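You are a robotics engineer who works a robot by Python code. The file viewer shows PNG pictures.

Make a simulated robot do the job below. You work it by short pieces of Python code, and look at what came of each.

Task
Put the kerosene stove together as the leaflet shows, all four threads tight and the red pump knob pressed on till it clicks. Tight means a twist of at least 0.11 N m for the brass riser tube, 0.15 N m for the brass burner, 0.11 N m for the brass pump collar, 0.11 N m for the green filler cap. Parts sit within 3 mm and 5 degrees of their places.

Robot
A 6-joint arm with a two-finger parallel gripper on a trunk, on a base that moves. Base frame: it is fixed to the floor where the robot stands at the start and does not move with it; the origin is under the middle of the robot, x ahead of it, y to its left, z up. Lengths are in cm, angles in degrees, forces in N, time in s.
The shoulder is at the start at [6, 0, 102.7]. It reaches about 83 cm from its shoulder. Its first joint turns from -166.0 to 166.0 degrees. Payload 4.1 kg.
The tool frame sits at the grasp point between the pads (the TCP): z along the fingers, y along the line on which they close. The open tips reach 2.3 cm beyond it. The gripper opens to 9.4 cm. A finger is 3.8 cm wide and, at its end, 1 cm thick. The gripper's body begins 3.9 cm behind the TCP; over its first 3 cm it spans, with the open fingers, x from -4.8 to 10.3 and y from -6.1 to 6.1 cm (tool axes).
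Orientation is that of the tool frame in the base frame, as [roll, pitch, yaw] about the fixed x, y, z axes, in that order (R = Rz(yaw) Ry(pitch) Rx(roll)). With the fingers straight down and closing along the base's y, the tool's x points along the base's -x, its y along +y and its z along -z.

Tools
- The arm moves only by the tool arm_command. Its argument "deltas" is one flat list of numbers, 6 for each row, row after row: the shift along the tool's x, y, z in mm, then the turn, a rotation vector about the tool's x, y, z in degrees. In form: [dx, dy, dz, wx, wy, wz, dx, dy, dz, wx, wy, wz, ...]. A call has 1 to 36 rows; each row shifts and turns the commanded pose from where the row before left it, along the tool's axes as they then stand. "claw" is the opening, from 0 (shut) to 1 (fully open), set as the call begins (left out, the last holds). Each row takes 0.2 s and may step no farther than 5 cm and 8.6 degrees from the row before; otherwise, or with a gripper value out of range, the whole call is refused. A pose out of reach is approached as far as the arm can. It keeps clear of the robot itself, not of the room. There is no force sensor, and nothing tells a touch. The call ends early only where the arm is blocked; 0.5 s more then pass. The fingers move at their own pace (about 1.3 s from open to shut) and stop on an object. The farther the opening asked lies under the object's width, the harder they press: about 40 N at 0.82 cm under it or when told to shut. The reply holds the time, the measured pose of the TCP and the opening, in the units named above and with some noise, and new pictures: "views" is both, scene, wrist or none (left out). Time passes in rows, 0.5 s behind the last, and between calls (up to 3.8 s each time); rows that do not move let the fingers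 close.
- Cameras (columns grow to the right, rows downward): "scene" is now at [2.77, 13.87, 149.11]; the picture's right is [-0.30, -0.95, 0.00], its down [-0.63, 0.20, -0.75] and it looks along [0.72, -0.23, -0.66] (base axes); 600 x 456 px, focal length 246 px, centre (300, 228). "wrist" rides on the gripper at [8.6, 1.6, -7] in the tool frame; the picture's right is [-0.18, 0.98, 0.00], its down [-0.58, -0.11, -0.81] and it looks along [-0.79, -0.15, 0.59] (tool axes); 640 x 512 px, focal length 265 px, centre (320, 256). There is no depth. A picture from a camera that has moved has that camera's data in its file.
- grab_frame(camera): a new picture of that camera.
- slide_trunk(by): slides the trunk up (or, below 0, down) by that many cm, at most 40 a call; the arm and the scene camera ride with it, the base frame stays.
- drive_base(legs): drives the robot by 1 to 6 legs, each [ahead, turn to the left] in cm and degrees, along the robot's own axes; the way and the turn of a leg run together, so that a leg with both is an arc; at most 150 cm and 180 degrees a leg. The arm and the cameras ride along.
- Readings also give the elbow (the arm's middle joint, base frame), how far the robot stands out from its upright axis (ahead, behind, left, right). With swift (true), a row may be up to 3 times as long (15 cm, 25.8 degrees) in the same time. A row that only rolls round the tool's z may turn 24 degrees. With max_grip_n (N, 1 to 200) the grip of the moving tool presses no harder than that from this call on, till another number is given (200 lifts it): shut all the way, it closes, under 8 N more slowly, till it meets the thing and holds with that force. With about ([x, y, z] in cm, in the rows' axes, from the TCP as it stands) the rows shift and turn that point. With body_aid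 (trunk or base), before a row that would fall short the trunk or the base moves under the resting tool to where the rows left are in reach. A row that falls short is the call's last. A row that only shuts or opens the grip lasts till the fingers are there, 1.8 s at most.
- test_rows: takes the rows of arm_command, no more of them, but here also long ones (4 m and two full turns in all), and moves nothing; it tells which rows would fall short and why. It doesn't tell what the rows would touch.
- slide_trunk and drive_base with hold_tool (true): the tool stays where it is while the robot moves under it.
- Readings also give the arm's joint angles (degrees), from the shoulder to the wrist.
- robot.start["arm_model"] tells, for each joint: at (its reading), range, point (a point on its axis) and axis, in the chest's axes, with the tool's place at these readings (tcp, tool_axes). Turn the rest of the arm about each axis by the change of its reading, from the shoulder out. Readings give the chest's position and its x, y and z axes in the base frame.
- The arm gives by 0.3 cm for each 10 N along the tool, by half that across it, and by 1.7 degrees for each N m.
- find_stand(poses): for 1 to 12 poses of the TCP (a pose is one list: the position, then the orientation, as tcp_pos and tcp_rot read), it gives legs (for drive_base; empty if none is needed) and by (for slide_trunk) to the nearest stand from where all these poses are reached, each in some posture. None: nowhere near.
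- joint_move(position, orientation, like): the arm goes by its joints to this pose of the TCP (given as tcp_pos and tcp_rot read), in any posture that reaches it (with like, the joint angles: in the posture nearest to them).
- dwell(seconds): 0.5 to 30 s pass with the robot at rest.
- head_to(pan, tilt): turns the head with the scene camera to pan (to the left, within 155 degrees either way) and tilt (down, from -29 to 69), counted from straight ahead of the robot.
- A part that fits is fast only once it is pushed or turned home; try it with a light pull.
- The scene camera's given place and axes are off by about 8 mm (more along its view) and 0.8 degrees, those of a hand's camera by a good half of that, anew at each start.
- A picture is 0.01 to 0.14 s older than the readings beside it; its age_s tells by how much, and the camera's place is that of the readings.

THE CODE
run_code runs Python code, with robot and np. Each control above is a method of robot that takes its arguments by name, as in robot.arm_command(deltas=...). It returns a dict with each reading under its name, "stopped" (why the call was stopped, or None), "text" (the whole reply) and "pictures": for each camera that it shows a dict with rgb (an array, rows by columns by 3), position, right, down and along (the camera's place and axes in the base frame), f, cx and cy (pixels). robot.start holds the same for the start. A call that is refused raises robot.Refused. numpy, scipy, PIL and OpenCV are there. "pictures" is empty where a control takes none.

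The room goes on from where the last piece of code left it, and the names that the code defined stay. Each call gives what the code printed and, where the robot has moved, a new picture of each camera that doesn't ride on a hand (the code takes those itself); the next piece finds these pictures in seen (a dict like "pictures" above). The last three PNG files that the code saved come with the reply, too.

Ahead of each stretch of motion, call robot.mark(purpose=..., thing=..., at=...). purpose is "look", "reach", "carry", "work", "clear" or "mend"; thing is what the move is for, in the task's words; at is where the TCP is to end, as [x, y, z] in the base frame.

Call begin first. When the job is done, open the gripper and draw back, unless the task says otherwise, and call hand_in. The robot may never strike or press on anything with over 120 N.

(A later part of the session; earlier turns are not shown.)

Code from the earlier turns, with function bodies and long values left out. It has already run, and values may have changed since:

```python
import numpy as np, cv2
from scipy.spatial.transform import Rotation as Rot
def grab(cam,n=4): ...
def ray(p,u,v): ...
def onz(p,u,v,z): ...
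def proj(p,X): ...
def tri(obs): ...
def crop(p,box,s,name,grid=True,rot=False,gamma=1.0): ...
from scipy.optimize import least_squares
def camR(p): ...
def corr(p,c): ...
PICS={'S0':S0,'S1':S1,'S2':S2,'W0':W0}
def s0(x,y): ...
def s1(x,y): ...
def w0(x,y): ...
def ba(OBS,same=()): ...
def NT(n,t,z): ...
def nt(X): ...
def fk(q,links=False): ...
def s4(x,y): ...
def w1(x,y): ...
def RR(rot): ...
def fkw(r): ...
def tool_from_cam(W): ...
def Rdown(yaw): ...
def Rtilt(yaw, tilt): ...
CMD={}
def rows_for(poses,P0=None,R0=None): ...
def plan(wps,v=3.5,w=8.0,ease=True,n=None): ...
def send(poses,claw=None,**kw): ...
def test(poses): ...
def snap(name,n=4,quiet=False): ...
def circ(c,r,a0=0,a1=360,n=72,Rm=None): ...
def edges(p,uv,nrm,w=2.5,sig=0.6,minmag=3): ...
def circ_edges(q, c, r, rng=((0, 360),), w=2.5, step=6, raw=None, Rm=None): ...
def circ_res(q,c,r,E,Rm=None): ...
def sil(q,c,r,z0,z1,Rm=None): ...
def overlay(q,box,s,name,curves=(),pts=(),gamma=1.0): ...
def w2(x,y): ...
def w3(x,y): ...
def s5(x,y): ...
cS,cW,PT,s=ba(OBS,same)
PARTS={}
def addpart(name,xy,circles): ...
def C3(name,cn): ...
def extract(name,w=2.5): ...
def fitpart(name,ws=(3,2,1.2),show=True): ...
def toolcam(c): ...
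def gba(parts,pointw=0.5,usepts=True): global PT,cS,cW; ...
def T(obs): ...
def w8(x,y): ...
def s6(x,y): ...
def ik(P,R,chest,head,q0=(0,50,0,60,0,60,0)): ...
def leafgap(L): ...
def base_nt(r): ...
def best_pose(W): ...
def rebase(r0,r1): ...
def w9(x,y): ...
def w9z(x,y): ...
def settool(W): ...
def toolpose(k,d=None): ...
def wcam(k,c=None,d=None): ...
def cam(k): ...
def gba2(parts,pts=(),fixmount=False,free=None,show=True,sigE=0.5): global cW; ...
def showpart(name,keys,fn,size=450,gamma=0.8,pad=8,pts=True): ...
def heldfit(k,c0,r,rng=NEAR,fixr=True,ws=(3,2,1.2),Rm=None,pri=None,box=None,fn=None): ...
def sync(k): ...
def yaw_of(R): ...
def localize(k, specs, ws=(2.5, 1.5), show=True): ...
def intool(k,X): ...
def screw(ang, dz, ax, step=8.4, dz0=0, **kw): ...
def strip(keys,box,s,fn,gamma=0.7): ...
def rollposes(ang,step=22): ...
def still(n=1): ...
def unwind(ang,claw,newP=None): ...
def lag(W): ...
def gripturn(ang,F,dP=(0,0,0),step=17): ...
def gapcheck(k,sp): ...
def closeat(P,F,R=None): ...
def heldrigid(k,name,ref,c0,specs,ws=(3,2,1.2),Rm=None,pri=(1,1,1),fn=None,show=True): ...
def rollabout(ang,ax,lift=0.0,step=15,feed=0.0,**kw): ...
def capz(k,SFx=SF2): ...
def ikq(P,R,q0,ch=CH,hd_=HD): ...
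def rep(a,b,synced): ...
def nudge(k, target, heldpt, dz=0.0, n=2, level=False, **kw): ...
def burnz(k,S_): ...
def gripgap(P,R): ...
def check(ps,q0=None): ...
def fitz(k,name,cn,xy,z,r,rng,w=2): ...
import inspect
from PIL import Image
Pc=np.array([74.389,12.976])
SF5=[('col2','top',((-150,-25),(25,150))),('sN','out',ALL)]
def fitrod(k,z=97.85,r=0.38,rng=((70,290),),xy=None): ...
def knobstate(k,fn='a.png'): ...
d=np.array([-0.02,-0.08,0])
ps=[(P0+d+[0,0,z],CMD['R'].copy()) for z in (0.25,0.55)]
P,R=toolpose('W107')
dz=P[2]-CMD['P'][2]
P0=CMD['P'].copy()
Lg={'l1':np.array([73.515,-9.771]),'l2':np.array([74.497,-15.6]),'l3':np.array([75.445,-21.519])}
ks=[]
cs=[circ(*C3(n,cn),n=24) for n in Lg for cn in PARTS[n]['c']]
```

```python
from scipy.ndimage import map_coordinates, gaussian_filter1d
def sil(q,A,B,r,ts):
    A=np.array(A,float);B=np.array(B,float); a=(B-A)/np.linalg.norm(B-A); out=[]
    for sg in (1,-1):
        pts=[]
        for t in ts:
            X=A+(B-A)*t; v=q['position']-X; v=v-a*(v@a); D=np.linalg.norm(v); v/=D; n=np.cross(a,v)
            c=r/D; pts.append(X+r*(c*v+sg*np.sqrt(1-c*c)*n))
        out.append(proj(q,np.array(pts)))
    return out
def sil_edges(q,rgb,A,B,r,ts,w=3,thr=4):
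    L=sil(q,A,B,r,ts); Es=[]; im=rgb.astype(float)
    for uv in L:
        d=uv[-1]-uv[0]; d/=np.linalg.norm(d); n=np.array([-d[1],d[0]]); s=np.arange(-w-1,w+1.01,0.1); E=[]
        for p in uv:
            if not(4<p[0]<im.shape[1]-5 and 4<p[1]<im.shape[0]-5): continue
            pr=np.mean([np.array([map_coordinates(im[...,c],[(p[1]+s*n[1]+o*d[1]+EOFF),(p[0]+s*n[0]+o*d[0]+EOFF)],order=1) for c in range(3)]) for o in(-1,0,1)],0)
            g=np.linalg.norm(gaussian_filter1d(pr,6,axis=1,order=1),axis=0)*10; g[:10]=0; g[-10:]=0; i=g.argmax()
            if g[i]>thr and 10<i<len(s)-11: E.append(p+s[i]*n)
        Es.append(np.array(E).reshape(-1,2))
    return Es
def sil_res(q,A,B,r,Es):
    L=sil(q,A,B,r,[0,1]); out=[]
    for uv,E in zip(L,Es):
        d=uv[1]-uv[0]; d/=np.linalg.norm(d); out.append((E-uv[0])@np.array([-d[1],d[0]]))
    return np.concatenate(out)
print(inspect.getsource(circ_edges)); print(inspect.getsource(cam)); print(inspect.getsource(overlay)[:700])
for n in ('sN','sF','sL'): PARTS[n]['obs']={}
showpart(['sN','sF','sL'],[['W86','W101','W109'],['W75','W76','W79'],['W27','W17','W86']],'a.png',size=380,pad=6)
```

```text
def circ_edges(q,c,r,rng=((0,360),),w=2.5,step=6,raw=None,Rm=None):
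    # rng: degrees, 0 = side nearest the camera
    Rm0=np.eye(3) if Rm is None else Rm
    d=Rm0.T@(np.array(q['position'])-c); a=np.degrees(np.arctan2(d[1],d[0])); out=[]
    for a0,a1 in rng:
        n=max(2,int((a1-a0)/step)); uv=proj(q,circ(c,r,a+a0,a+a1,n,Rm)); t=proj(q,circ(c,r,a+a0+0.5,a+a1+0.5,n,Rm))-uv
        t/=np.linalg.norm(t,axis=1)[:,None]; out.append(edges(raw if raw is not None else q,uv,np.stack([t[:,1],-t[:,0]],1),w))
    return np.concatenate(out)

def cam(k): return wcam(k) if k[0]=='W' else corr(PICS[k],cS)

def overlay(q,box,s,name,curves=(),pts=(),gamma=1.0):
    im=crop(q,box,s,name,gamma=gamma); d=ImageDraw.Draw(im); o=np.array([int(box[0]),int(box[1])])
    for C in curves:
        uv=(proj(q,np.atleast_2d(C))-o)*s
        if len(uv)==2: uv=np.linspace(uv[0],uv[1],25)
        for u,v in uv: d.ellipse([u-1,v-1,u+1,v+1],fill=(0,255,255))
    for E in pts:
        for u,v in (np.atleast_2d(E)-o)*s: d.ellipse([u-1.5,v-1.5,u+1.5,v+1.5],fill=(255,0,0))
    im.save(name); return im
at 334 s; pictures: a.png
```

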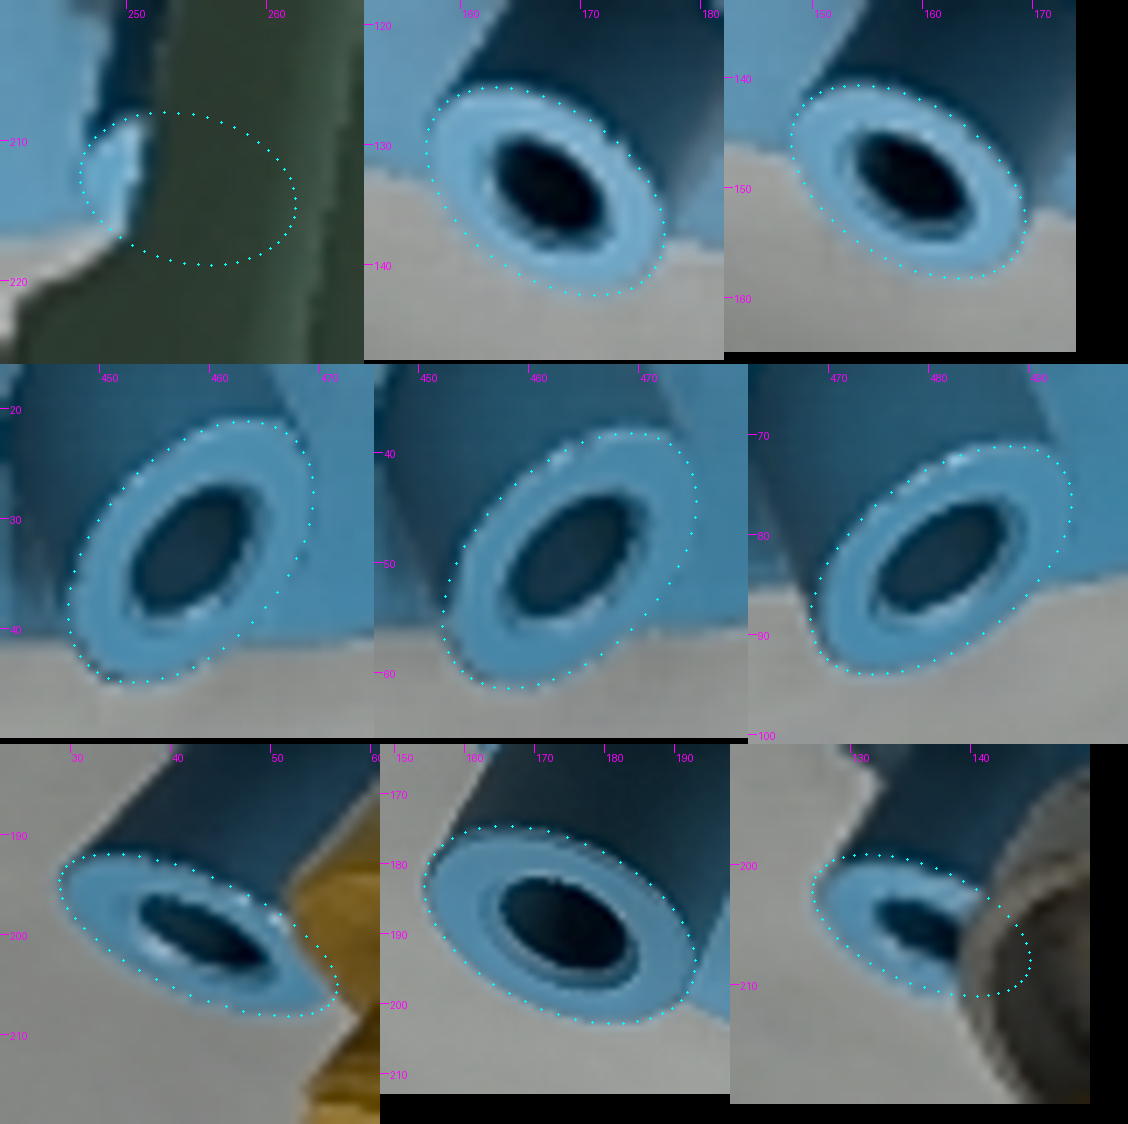

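```python
EOFF=-0.5
def fitleg(keys,A,B,r=0.58,ts=np.linspace(0.08,0.92,22),ws=(4,2,1.2),pri=None,show=True,zs=(81.8,93.5)):
    x=np.r_[A,B,r]; x0=x.copy()
    for w in ws:
        Es={k:sil_edges(cam(k),PICS[k]['rgb'],np.r_[x[:2],zs[0]],np.r_[x[2:4],zs[1]],x[4],ts,w=w) for k in keys}
        f=lambda x: np.r_[np.concatenate([sil_res(cam(k),np.r_[x[:2],zs[0]],np.r_[x[2:4],zs[1]],x[4],Es[k]) for k in keys])/0.3,(x-x0)/(np.array([1,1,1,1,0.1]) if pri is None else pri)]
        s=least_squares(f,x,loss='soft_l1'); x=s.x
    if show: print(x,'lean',(x[2:4]-x[:2])/(zs[1]-zs[0])*57.3,'med',round(0.3*np.median(np.abs(s.fun)),2))
    return x,Es
LF={}
for n,keys in (('l1',['W82','W109','W101','W8']),('l2',['W82','W109','W101','W8']),('l3',['W82','W101','W8','W9'])):
    LF[n],_=fitleg(keys,Lg[n]+[0,-0.1],Lg[n]+[0,-0.1],ws=(5,3,1.5))
for nm,xy,Rr,zz in (('sF',PARTS['sF']['xy'],Rtilt(206,-13),(92,97)),('sF',PARTS['sF']['xy'],Rtilt(206,-15),(92,97)),('sL',PARTS['sL']['xy'],Rtilt(219,-10),(92,97)),('sL',PARTS['sL']['xy'],Rtilt(219,-13),(92,97)),('sN',PARTS['sN']['xy'],Rdown(290),(92,97)),('l3',Lg['l3'],Rdown(270),(92,97)),('l1',Lg['l1'],Rtilt(175,-15),(92,97))):
    print(nm,end=' '); check([(np.r_[xy,z],Rr) for z in zz],q0=[0,60,0,50,0,60,0])
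```

```text
[73.7   -9.777 73.708 -9.783  0.636] lean [ 0.041 -0.031] med 0.19
[ 74.612 -15.72   74.618 -15.737   0.641] lean [ 0.031 -0.083] med 0.2
[ 75.557 -21.635  75.571 -21.635   0.637] lean [ 0.068 -0.001] med 0.12
sF ik err 0.0 arm gap 13.6 hand gap 11.7 min elbow 38.0 max J6 0.0 min J5 53.0 end q [-17.  71.  41.  -0.  56.   0.] rows 2
sF ik err 0.0 arm gap 14.0 hand gap 11.5 min elbow 42.0 max J6 0.0 min J5 48.0 end q [-17.  69.  45.  -0.  52.   0.] rows 2
sL ik err 0.0 arm gap 12.1 hand gap 4.8 min elbow 42.0 max J6 0.0 min J5 54.0 end q [-30.  69.  44.   0.  57.  -0.] rows 2
sL ik err 0.0 arm gap 12.2 hand gap 4.6 min elbow 47.0 max J6 0.0 min J5 48.0 end q [-30.  66.  49.   0.  51.  -0.] rows 2
sN ik err 0.0 arm gap 11.8 hand gap 4.8 min elbow 81.0 max J6 79.0 min J5 44.0 end q [-22.  48.  83.   0.  49. -79.] rows 2
l3 ik err 0.0 arm gap 24.9 hand gap 27.3 min elbow 44.0 max J6 108.0 min J5 63.0 end q [  27.   67.   46.    0.   66. -108.] rows 2
l1 ik err 0.0 arm gap 20.0 hand gap 10.7 min elbow 82.0 max J6 4.0 min J5 28.0 end q [17. 49. 83.  1. 33. -4.] rows 2
at 334 s; pictures: none, as the robot has not moved
```

```python
for n in Lg:
    Lg[n]=(LF[n][:2]+LF[n][2:4])/2; addpart(n,Lg[n].copy(),{'sh':[93.55,0.63],'hold':[81.7,1.3]})
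robot.mark(purpose='clear',thing='red pump knob',at=[74.2,12.9,103.0])
P0=CMD['P'].copy(); R0=CMD['R'].copy()
send([(P0+[0,0,z],R0) for z in (0.15,0.25,0.3,1.0,2.2,3.3)],claw=0.46)
robot.mark(purpose='reach',thing='first leg',at=[float(Lg['l1'][0]),float(Lg['l1'][1]),92.0])
Rl=Rtilt(180,-14)
ps=plan([(np.r_[Pc+[-0.2,-6],104],Rtilt(80,0)),(np.r_[Lg['l1']+[0,7],102],Rtilt(135,-6)),(np.r_[Lg['l1'],98],Rl)],v=4.2); check(ps); print(test(ps))
send(ps,claw=0.36); snap('W110')
cs=[circ(*C3(n,cn),n=36) for n in Lg for cn in PARTS[n]['c']]
overlay(cam('W110'),(120,0,520,300),3,'a.png',cs,gamma=0.8)
```

```text
ik err 0.0 arm gap 23.1 hand gap 8.5 min elbow 58.0 max J6 157.0 min J5 36.0 end q [ 17.  49.  81.   3.  36. -11.] rows 21
every row is in reach
None
W110 cmd [73.704 -9.78  98.   ] q [17.3, 48.2, 0.0, 82.0, 3.4, 35.7, -11.0] open 3.41 chest [10.2, -2.89, 115.9] [-59.0, 0.0] t 339.8
  cam-cmd [-0.137  0.105 -0.078] [-0.102 -0.375  0.134]  tcp-cmd [-0.014 -0.21  -0.08 ] [-0.194 -0.3    0.051]  fk-cmd [-0.045 -0.082 -0.124] [-0.106 -0.275  0.057]
at 340 s; pictures: scene, a.png
```

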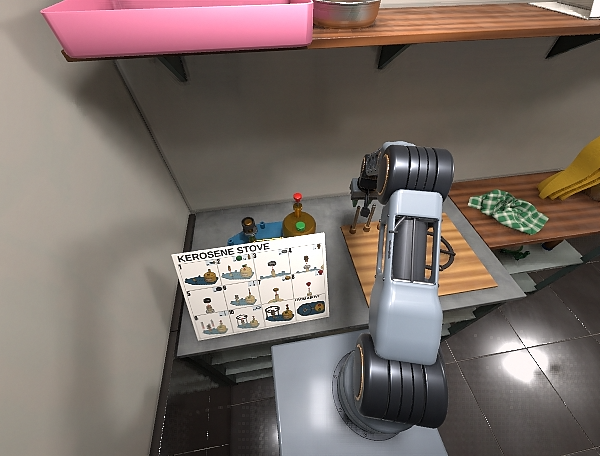

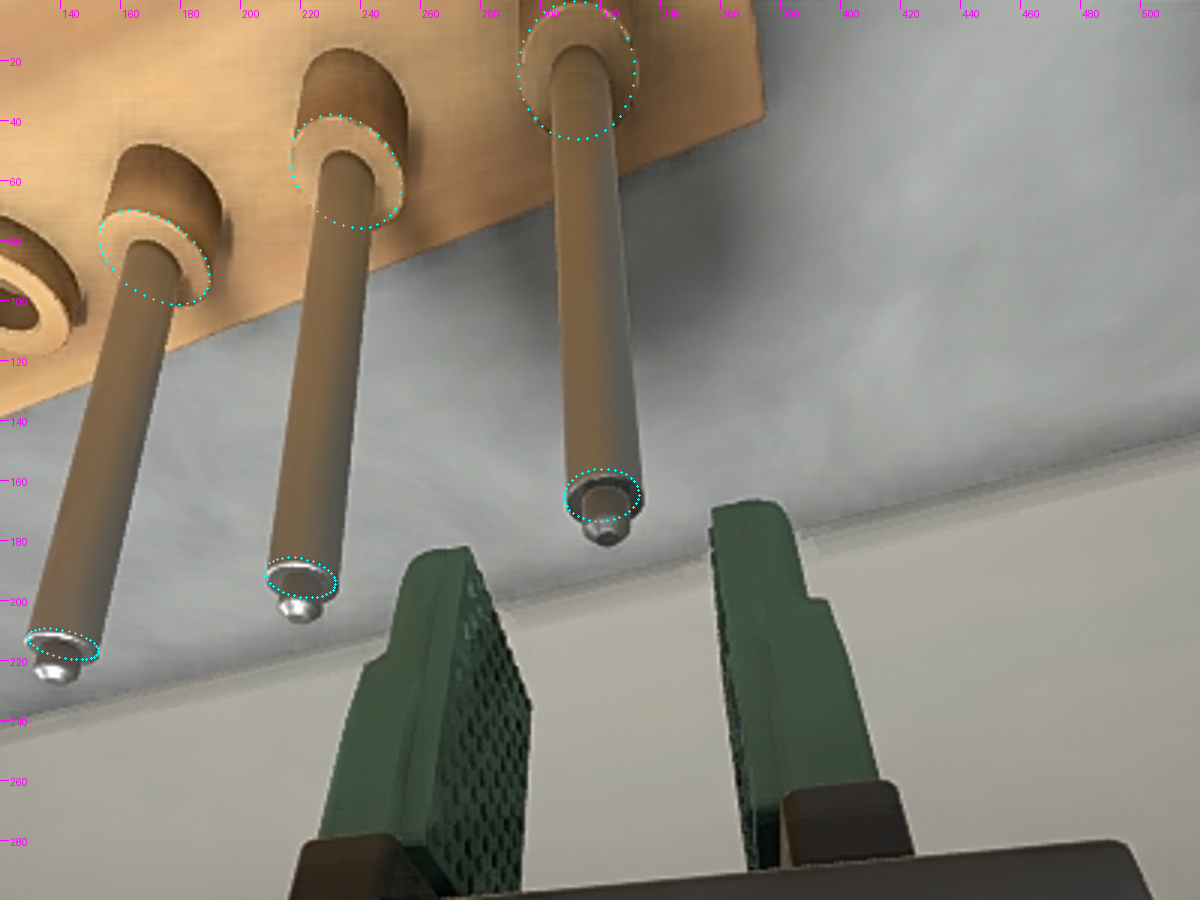

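```python
P,R=toolpose('W110'); off=P-CMD['P']; print(off)
send(plan([(np.r_[Lg['l1']+[0.03,0.02],92.5],None)],v=2.5)); snap('W111')
def legy(k,n):
    # sideways place of the leg in the tool frame, from its two outline edges
    P,R=toolpose(k); q=cam(k); x=np.zeros(2); y=R[:,1]
    for w in (4,2,1.2):
        A=np.r_[Lg[n],82.3]+y*x[0]; B=np.r_[Lg[n],93.3]+y*x[1]
        Es=sil_edges(q,PICS[k]['rgb'],A,B,0.635,np.linspace(0.05,0.95,24),w=w)
        s=least_squares(lambda x: sil_res(q,np.r_[Lg[n],82.3]+y*x[0],np.r_[Lg[n],93.3]+y*x[1],0.635,Es)/0.3,x,loss='soft_l1'); x=s.x
    A=intool(k,np.r_[Lg[n],82.3]+y*x[0]); B=intool(k,np.r_[Lg[n],93.3]+y*x[1]); print('shift',x,'low',A,'high',B,'med',round(0.3*np.median(np.abs(s.fun)),2))
    return A,B
A,B=legy('W111','l1')
cs=[circ(*C3(n,cn),n=36) for n in Lg for cn in PARTS[n]['c']]
overlay(cam('W111'),(170,30,470,310),3,'a.png',cs,gamma=0.8)
```

```text
[-0.065 -0.062 -0.094]
W111 cmd [73.734 -9.76  92.5  ] q [17.2, 54.6, 0.0, 80.7, 3.7, 30.5, -11.3] open 3.41 chest [10.2, -2.89, 115.9] [-59.0, 0.0] t 341.2
  cam-cmd [-0.148  0.017 -0.105] [-0.274 -0.311 -0.06 ]  tcp-cmd [ 0.096 -0.03  -0.06 ] [-0.194 -0.4   -0.049]  fk-cmd [ 0.026 -0.047 -0.013] [-0.192 -0.366  0.008]
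shift [0.007 0.019] low [2.532 0.05  9.82 ] high [-0.192  0.016 -0.838] med 0.3
at 341 s; pictures: scene, a.png
```

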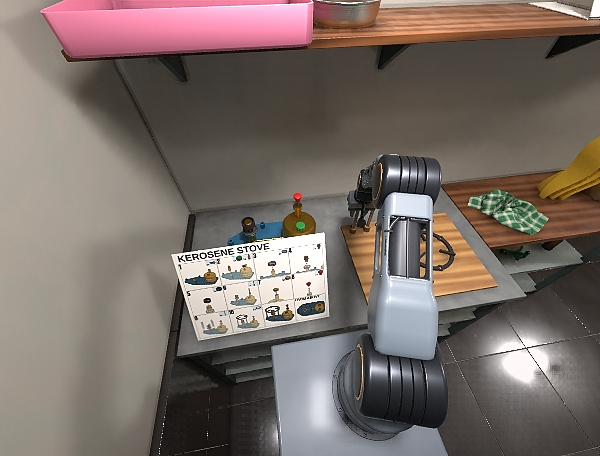

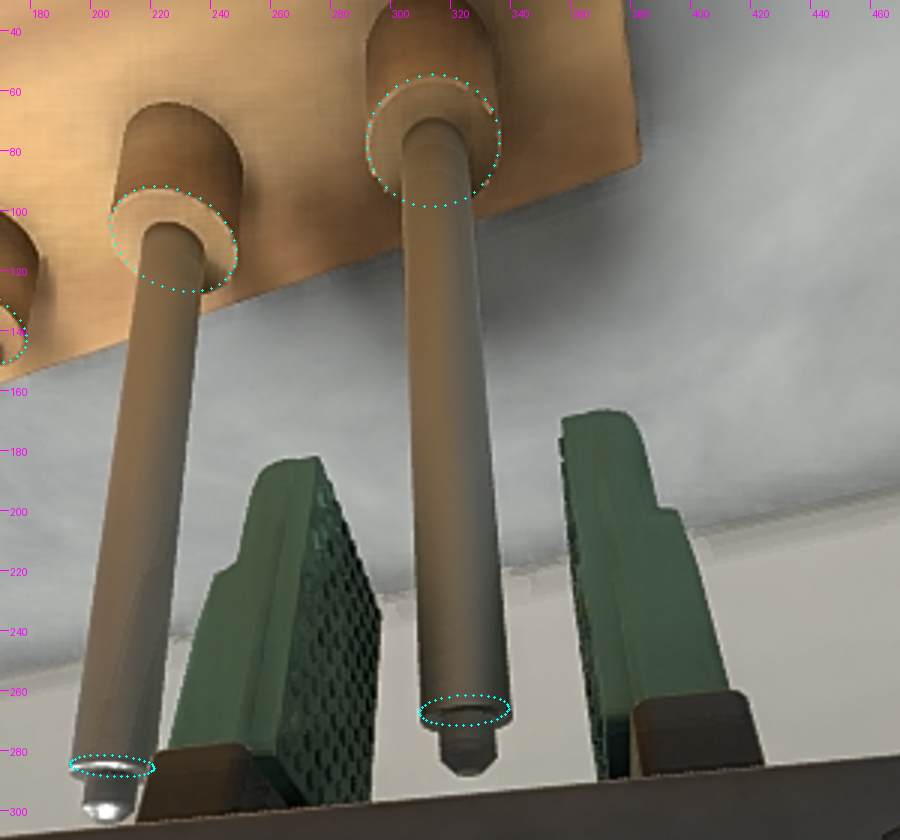

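```python
closeat(CMD['P']+CMD['R']@np.array([0,0.0,0]),35); snap('W112')
A,B=legy('W112','l1')
robot.mark(purpose='carry',thing='first leg',at=[76.41,27.88,93.0])
P0=CMD['P'].copy()
send([(P0+[0,0,z],CMD['R'].copy()) for z in (0.4,1.1,2.0,3.0,3.9,4.5)]); snap('W113')
strip(['W112','W113'],(270,0,370,130),7,'a.png')
strip(['W112','W113'],(280,190,380,300),6,'b.png')
```

```text
W112 cmd [73.734 -9.76  92.5  ] q [17.2, 54.7, 0.0, 80.7, 3.7, 30.4, -11.2] open 1.22 chest [10.19, -2.88, 115.9] [-59.0, 0.0] t 343.6
  cam-cmd [-0.158  0.049 -0.144] [-0.28  -0.312 -0.046]  tcp-cmd [ 0.086  0.01  -0.1  ] [-0.194 -0.4   -0.049]  fk-cmd [ 0.005 -0.038 -0.107] [-0.172 -0.365 -0.093]
shift [0.012 0.007] low [2.505 0.027 9.767] high [-0.22  -0.025 -0.89 ] med 0.34
W113 cmd [73.734 -9.76  97.   ] q [17.3, 49.3, 0.0, 81.7, 3.3, 34.8, -10.8] open 1.22 chest [10.21, -2.89, 115.9] [-59.0, 0.0] t 345.2
  cam-cmd [0.07  0.121 0.015] [-0.114 -0.281 -0.057]  tcp-cmd [ 0.006 -0.2    0.   ] [-0.194 -0.3   -0.049]  fk-cmd [ 0.032 -0.148 -0.017] [-0.181 -0.348 -0.112]
at 345 s; pictures: scene, a.png, b.png
```

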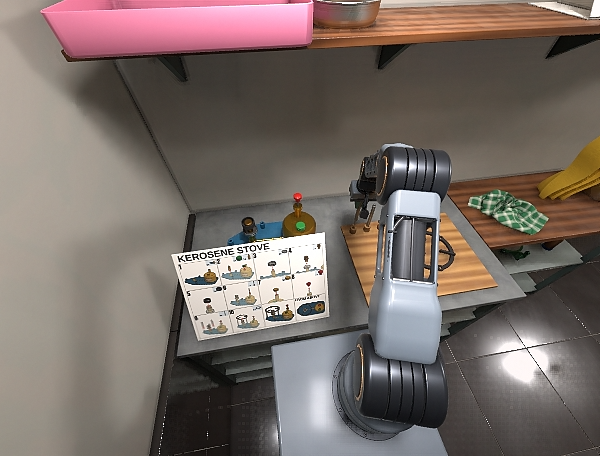

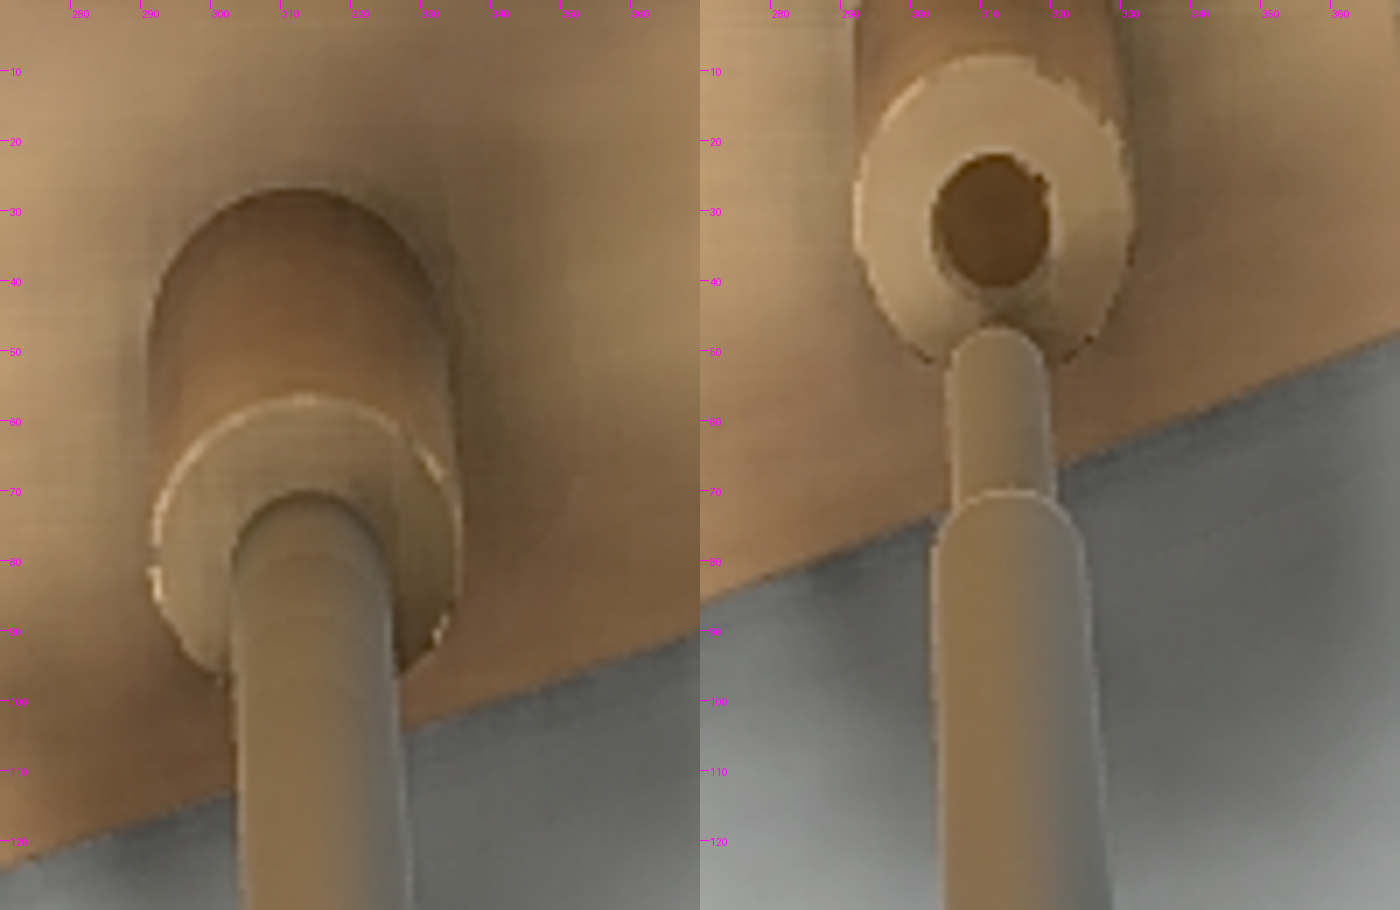

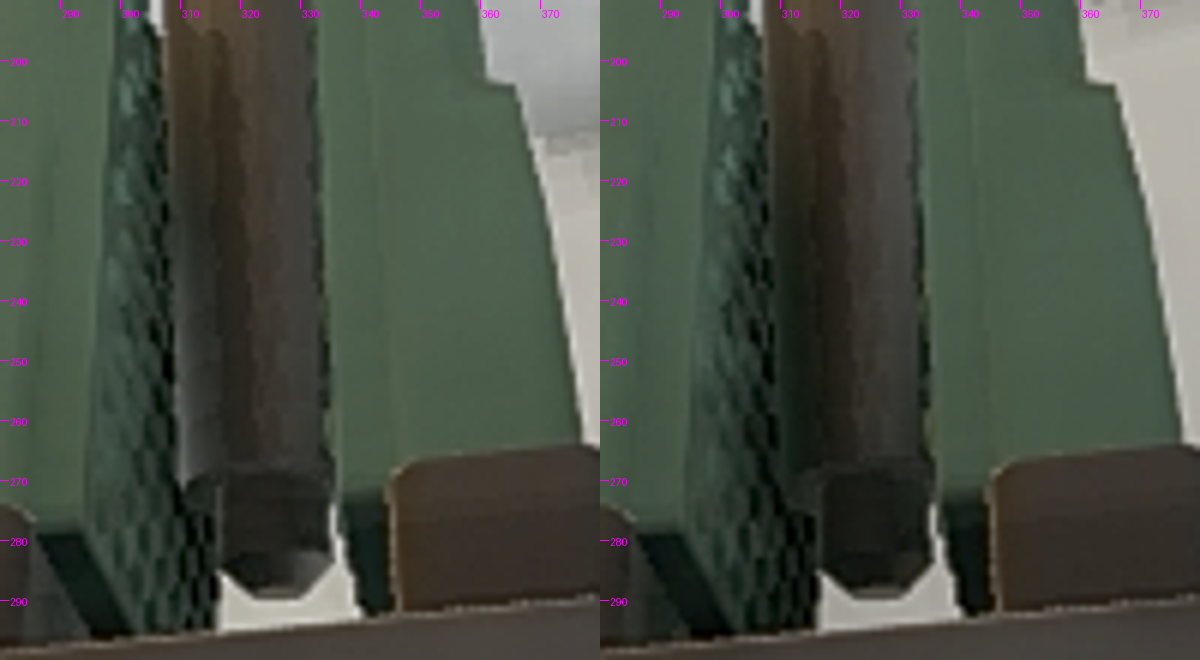

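```python
PARTS['l1']['c']={'hold':[81.7,1.3],'foot':[79.31,1.3]}
PARTS['l1']['spec']=[('W110','hold',((-130,-50),(50,130))),('W111','hold',((-140,140),)),('W112','hold',((-140,140),)),('W113','hold',((-140,140),)),('W112','foot',((-70,70),)),('W111','foot',((-70,70),)),('W109','hold',((-80,80),)),('W109','foot',((-70,70),)),('W82','hold',((-80,80),)),('W82','foot',((-70,70),))]
for n in ('l2','l3'):
    PARTS[n]['c']={'hold':[81.7,1.3],'foot':[79.31,1.3]}
    PARTS[n]['spec']=[(k,'hold',((-120,120),)) for k in ('W110','W111','W112','W113')]+[(k,'foot',((-70,70),)) for k in ('W110','W111','W112','W113')]+[('W109','hold',((-80,80),)),('W109','foot',((-70,50),)),('W82','hold',((-80,80),)),('W82','foot',((-70,70),))]
for n in Lg: fitpart(n)
SH=[(n,'hold',((-120,120),)) for n in Lg]+[(n,'foot',((-70,70),)) for n in Lg]
for k in ('W110','W111','W112','W113'): localize(k,SH)
showpart(['l1','l2'],[['W110','W111','W112','W113','W109']]*2,'a.png',size=350,pad=4)
```

```text
l1 [73.693 -9.79 ] {'hold': [81.784, 1.312], 'foot': [79.144, 1.335]} med px 0.17
l2 [ 74.607 -15.728] {'hold': [81.818, 1.322], 'foot': [79.116, 1.304]} med px 0.173
l3 [ 75.523 -21.682] {'hold': [81.794, 1.301], 'foot': [79.116, 1.297]} med px 0.157
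W110 d [-0.014 -0.002  0.002 -0.    -0.058 -0.007] med px 0.11 tool [73.638 -9.9   97.898] tool-cmd [-0.066 -0.12  -0.102] [-0.135 -0.342  0.104]
W111 d [ 0.     0.003  0.005  0.012 -0.003 -0.01 ] med px 0.12 tool [73.737 -9.783 92.431] tool-cmd [ 0.003 -0.023 -0.069] [-0.241 -0.337 -0.039]
W112 d [ 0.     0.002  0.015  0.019  0.01  -0.012] med px 0.12 tool [73.731 -9.743 92.371] tool-cmd [-0.004  0.017 -0.129] [-0.241 -0.338 -0.041]
W113 d [-0.008 -0.001  0.02  -0.037  0.024  0.01 ] med px 0.12 tool [73.733 -9.812 97.01 ] tool-cmd [-0.002 -0.052  0.01 ] [-0.152 -0.299 -0.047]
at 345 s; pictures: a.png
```

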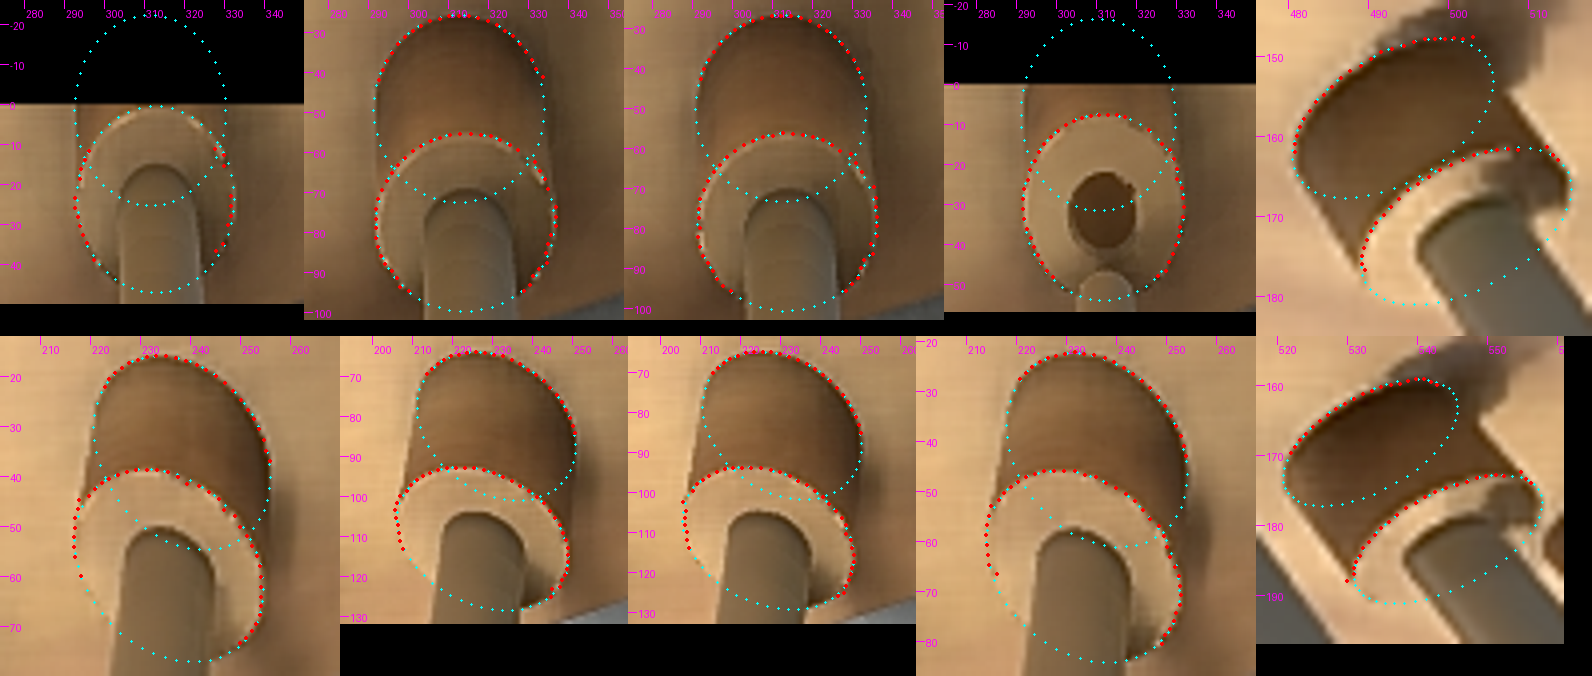

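```python
def legframe(k,n):
    P,R=toolpose(k); u=R.T@np.array([0,0,1.]); ex=np.array([1,0,0.]); ex-=u*(ex@u); ex/=np.linalg.norm(ex)
    return intool(k,np.r_[PARTS[n]['xy'],81.8]), np.c_[ex,np.cross(u,ex),u]
def legfit(k,O,Rm,x0=(0,0,0.0,-2.0,0.42),pri=(0.03,0.3,1,1,0.03),fn=None,peg=True):
    # x: shift along ex, ey; height of the shoulder and of the peg's end over O; peg radius
    tc=toolcam(cW); tc['rgb']=PICS[k]['rgb']; x=np.array(x0,float); x0=x.copy()
    C=lambda x,h: O+Rm@np.array([x[0],x[1],h])
    for w in (3,2,1.2):
        E1=circ_edges(tc,C(x,x[2]),0.635,((-75,75),),w=w,raw=PICS[k],step=6,Rm=Rm)
        E2=circ_edges(tc,C(x,x[3]),x[4],((-75,75),),w=w,raw=PICS[k],step=8,Rm=Rm) if peg else np.zeros((0,2))
        E3=sil_edges(tc,tc['rgb'],C(x,x[2]+0.2),C(x,x[2]+3),0.635,np.linspace(0,1,10),w=w)
        E4=sil_edges(tc,tc['rgb'],C(x,x[3]+0.1),C(x,x[3]+1.2),x[4],np.linspace(0,1,6),w=w) if peg else [np.zeros((0,2))]*2
        f=lambda x: np.r_[circ_res(tc,C(x,x[2]),0.635,E1,Rm)/0.3,circ_res(tc,C(x,x[3]),x[4],E2,Rm)/0.3 if len(E2) else [],sil_res(tc,C(x,0),C(x,3),0.635,E3)/0.3,sil_res(tc,C(x,-2),C(x,0),x[4],E4)/0.3,(x-x0)/np.array(pri)*2]
        s=least_squares(f,x,loss='soft_l1'); x=s.x
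    if fn:
        m=proj(tc,C(x,-0.7)[None])[0]
        overlay(tc,(m[0]-25,m[1]-35,m[0]+25,m[1]+40),12,fn,[circ(C(x,x[2]),0.635,Rm=Rm),circ(C(x,x[3]),x[4],Rm=Rm)],[e for e in [E1,E2]+E3+E4 if len(e)],gamma=0.8)
    print(k,'leg',x,'med',round(0.3*np.median(np.abs(s.fun)),2),'shoulder',C(x,x[2]),'peg',C(x,x[3]))
    return x,C(x,x[2]),C(x,x[3])
O,Rm=legframe('W112','l1'); print(O,Rm[:,2])
x,shl,pg=legfit('W113',O,Rm,fn='a.png')
```

```text
[ 2.654 -0.003 10.233] [-0.248 -0.004 -0.969]
W113 leg [ 0.017 -0.009  0.036 -2.333  0.454] med 0.17 shoulder [ 2.662  0.007 10.194] peg [ 3.249  0.017 12.489]
at 345 s; pictures: a.png
```

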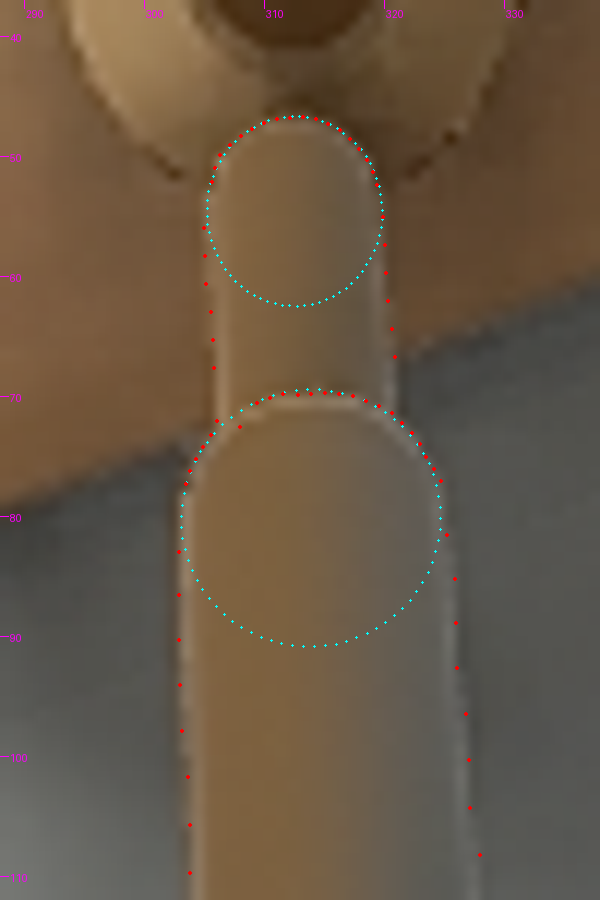

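```python
sF=PARTS['sF']['xy'].copy(); sL=PARTS['sL']['xy'].copy(); sN=PARTS['sN']['xy'].copy()
uL=Rm[:,2].copy(); pgE=pg-uL*0.17
def upright(R,u):
    a=R@u; v=np.cross(a,[0,0,1.]); return Rot.from_rotvec(v/np.linalg.norm(v)*np.arcsin(np.linalg.norm(v))).as_matrix()@R
Rf=upright(Rtilt(204,-14),uL); tgt=np.r_[sF,82.1+1.8]-Rf@pgE; print(tgt)
ps=plan([(NT(75.5,-15,101.8),Rtilt(185,-14)),(NT(81.2,-4,103.6),Rtilt(192,-14)),(NT(81.2,5,103.6),Rtilt(198,-14)),(NT(80.0,13.5,101),Rtilt(203,-14)),(tgt,Rf)],v=3.6); check(ps); print(test(ps))
print(np.array([np.r_[nt(p+R@pgE)[:2],(p+R@pgE)[2]] for p,R in ps]).round(1))
```

```text
[76.447 27.934 96.974]
ik err 0.0 arm gap 17.3 hand gap 10.7 min elbow 43.0 max J6 10.0 min J5 37.0 end q [-18.  70.  43.  -1.  53.   3.] rows 15
every row is in reach
None
[[ 71.8 -20.3  84.9]
 [ 73.1 -18.5  86.6]
 [ 74.6 -16.2  88.2]
 [ 76.2 -13.6  89.1]
 [ 78.1 -10.8  89.8]
 [ 79.8  -7.8  90.3]
 [ 80.9  -4.7  90.5]
 [ 81.3  -1.5  90.5]
 [ 81.2   1.9  90.5]
 [ 81.1   5.2  90.5]
 [ 80.6   8.7  90. ]
 [ 80.1  11.9  88.9]
 [ 79.8  14.2  87.2]
 [ 79.8  15.2  85. ]
 [ 79.8  15.6  83.9]]
at 345 s; pictures: scene
```

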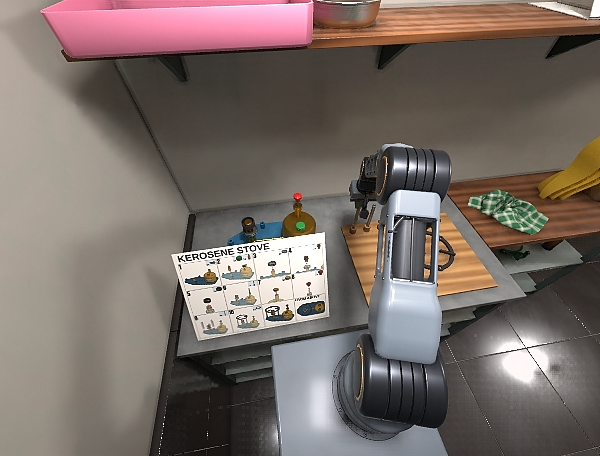

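```python
send(ps); snap('W114')
for n in ('sF','sL','sN'):
    PARTS[n]['c']['foot']=[79.8,1.0]
def sockview(k,n,fn='a.png',extra=()):
    P,R=toolpose(k); q=cam(k); m=proj(q,np.r_[PARTS[n]['xy'],82.5][None])[0]
    overlay(q,(m[0]-32,max(0,m[1]-35),m[0]+32,m[1]+55),11,fn,[circ(*C3(n,'out')),circ(np.r_[PARTS[n]['xy'],82.1],0.58),circ(P+R@pg,0.45,Rm=R@Rm),circ(P+R@shl,0.635,Rm=R@Rm)],gamma=0.8)
localize('W114',[('sF','out',((-140,140),))])
x,shl,pg=legfit('W114',O,Rm,x0=x,pri=(0.3,0.3,0.03,0.03,0.02)); pgE=pg-uL*0.17
P,R=toolpose('W114'); print('peg',P+R@pgE-np.r_[sF,82.1],'axis',np.degrees(R@uL)[:2])
sockview('W114','sF'); Image.fromarray(np.clip(PICS['W114']['rgb'],0,255).astype(np.uint8)).save('b.png')
```

```text
W114 cmd [76.447 27.934 96.974] q [-17.7, 69.2, 0.0, 43.3, -1.5, 53.1, 3.6] open 1.22 chest [10.2, -2.87, 115.9] [-59.0, 0.0] t 348.7
  cam-cmd [0.148 0.143 0.042] [-0.248 -0.22  -0.216]  tcp-cmd [ 0.063 -0.074 -0.104] [-0.245 -0.286 -0.248]  fk-cmd [ 0.103 -0.067 -0.067] [-0.194 -0.197 -0.327]
W114 d [ 0.008 -0.    -0.     0.009  0.061 -0.007] med px 0.18 tool [76.561 27.996 96.924] tool-cmd [ 0.114  0.061 -0.05 ] [-0.229 -0.229 -0.245]
W114 leg [ 0.004 -0.014  0.05  -2.361  0.433] med 0.19 shoulder [ 2.645  0.012 10.183] peg [ 3.243  0.022 12.519]
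peg [0.176 0.019 1.722] axis [-0.228  0.23 ]
at 349 s; pictures: scene, a.png, b.png
```

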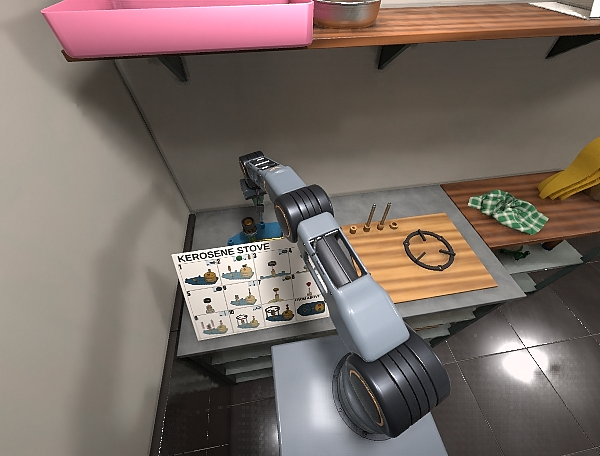

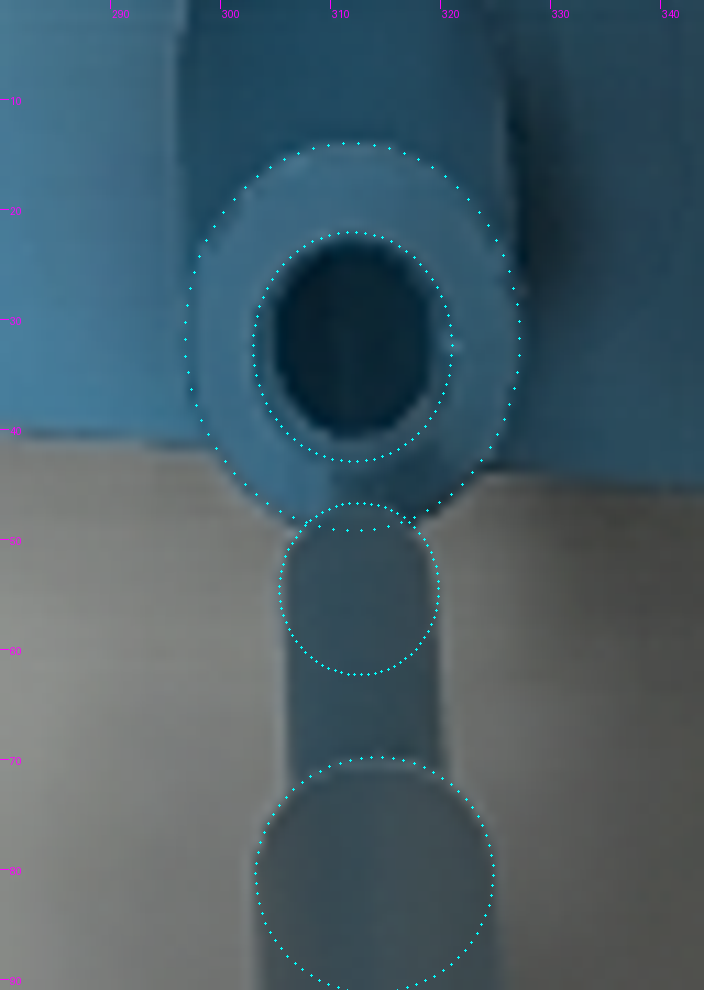

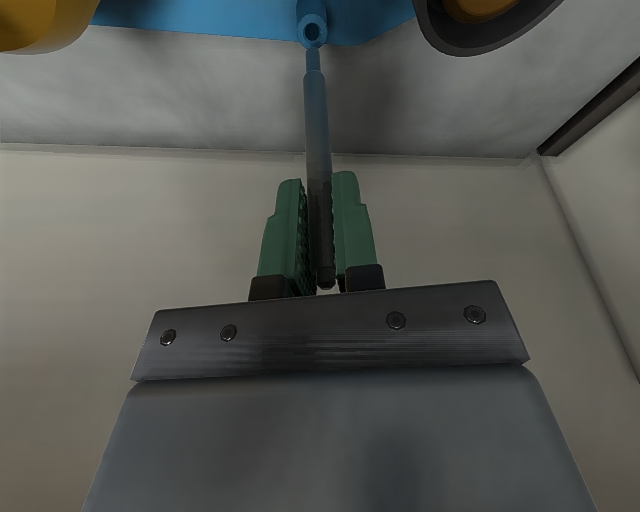

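```python
def legnudge(k,S,h,n=3,lev=0.7):
    P,R=toolpose(k); Ru=upright(R,uL); dR=Rot.from_matrix(Ru@R.T).as_rotvec()*lev; Rn=Rot.from_rotvec(dR).as_matrix()@R
    d=np.r_[S,82.1+h]-Rn@pgE-P; print('nudge',d,np.degrees(dR))
    return send(plan([(CMD['P']+d,Rot.from_rotvec(dR).as_matrix()@CMD['R'])],n=n,ease=False))
def legstate(k,n,rng=((-130,130),),fn='a.png',extra=[]):
    localize(k,[(n,'out',rng)]+extra)
    P,R=toolpose(k); print('peg',P+R@pgE-np.r_[PARTS[n]['xy'],82.1],'shoulder z',(P+R@shl)[2].round(2),'axis',np.degrees(R@uL)[:2]); sockview(k,n,fn)
legnudge('W114',sF,0.25); snap('W115'); legstate('W115','sF')
```

```text
nudge [-0.14  -0.056 -1.472] [ 0.161  0.16  -0.   ]
W115 cmd [76.307 27.878 95.503] q [-17.8, 70.0, 0.0, 44.2, -1.5, 51.4, 3.6] open 1.22 chest [10.2, -2.87, 115.9] [-59.0, 0.0] t 349.6
  cam-cmd [ 0.075  0.104 -0.009] [-0.406 -0.362 -0.188]  tcp-cmd [-0.067  0.002 -0.033] [-0.406 -0.446 -0.248]  fk-cmd [0.012 0.013 0.018] [-0.342 -0.346 -0.186]
W115 d [ 0.002 -0.007  0.     0.067  0.018  0.015] med px 0.19 tool [76.381 27.936 95.51 ] tool-cmd [0.074 0.057 0.007] [-0.391 -0.383 -0.2  ]
peg [-0.004 -0.041  0.308] shoulder z 84.99 axis [-0.223  0.231]
at 350 s; pictures: scene, a.png
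```

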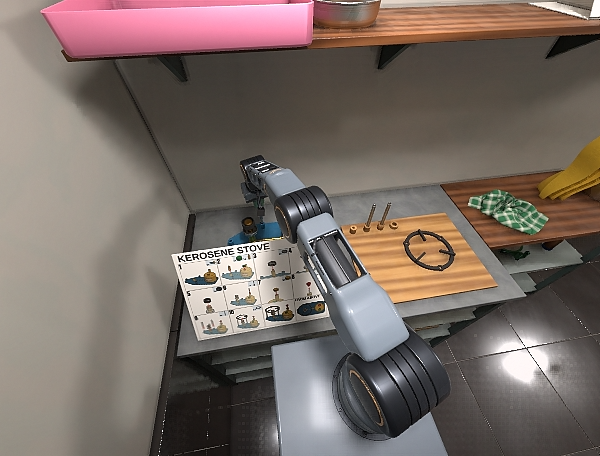

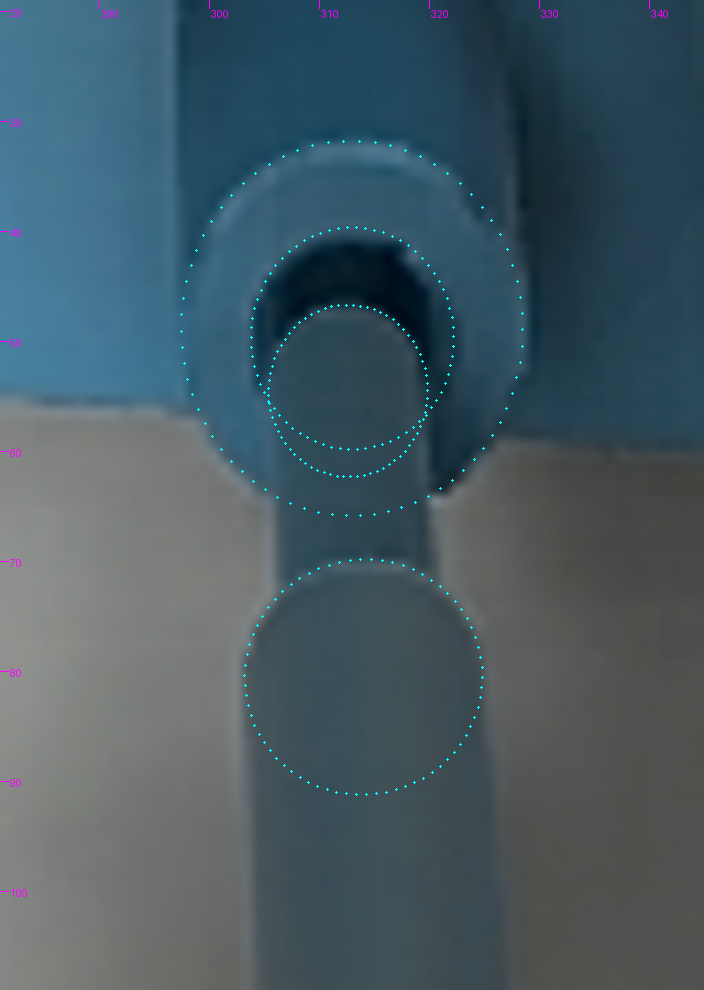

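```python
def down(zs,d=(0,0,0),**kw):
    P0=CMD['P'].copy(); return send([(P0+np.array(d)+[0,0,-z],CMD['R'].copy()) for z in zs],**kw)
down((0.1,0.3,0.55,0.85,1.2),(0.0,0.035,0)); snap('W116'); legstate('W116','sF')
P,R=toolpose('W116')
if P[2]-CMD['P'][2]<0.18:
    h=(P+R@shl)[2]-82.1+0.25
    down(np.array([0.25,0.55,0.8,0.93,1.0])*h); snap('W117'); legstate('W117','sF',rng=((-110,110),),fn='b.png')
    legfit('W117',O,Rm,x0=x,pri=(0.3,0.3,0.03,0.03,0.02),peg=False)
```

```text
W116 cmd [76.307 27.913 94.303] q [-17.8, 71.6, 0.0, 43.2, -1.5, 50.8, 3.7] open 1.22 chest [10.21, -2.86, 115.9] [-59.0, 0.0] t 350.9
  cam-cmd [-0.055  0.199 -0.005] [-0.412 -0.33  -0.244]  tcp-cmd [ 0.023 -0.043  0.047] [-0.406 -0.446 -0.248]  fk-cmd [0.089 0.026 0.016] [-0.316 -0.328 -0.269]
W116 d [ 0.    -0.01   0.     0.1    0.003  0.027] med px 0.15 tool [76.426 27.977 94.349] tool-cmd [0.119 0.064 0.047] [-0.391 -0.362 -0.25 ]
peg [ 0.036  0.    -0.853] shoulder z 83.83 axis [-0.203  0.231]
W117 cmd [76.307 27.913 92.324] q [-17.7, 73.7, 0.0, 42.3, -1.3, 49.7, 3.5] open 1.22 chest [10.16, -2.88, 115.91] [-59.0, 0.0] t 352.1
  cam-cmd [0.074 0.05  0.307] [-0.232 -0.304 -0.262]  tcp-cmd [ 0.053 -0.063  0.236] [-0.182 -0.236 -0.374]  fk-cmd [ 0.032 -0.063  0.233] [-0.222 -0.198 -0.231]
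W117 d [ 0.001 -0.007  0.     0.079  0.012  0.04 ] med px 0.09 tool [76.439 27.9   92.623] tool-cmd [ 0.132 -0.013  0.299] [-0.219 -0.276 -0.278]
peg [ 0.029 -0.037 -2.579] shoulder z 82.1 axis [-0.116  0.058]
W117 leg [-0.015 -0.027  0.048 -2.361  0.433] med 0.08 shoulder [ 2.628  0.025 10.19 ] peg [ 3.224  0.035 12.524]
at 352 s; pictures: scene, a.png, b.png
```

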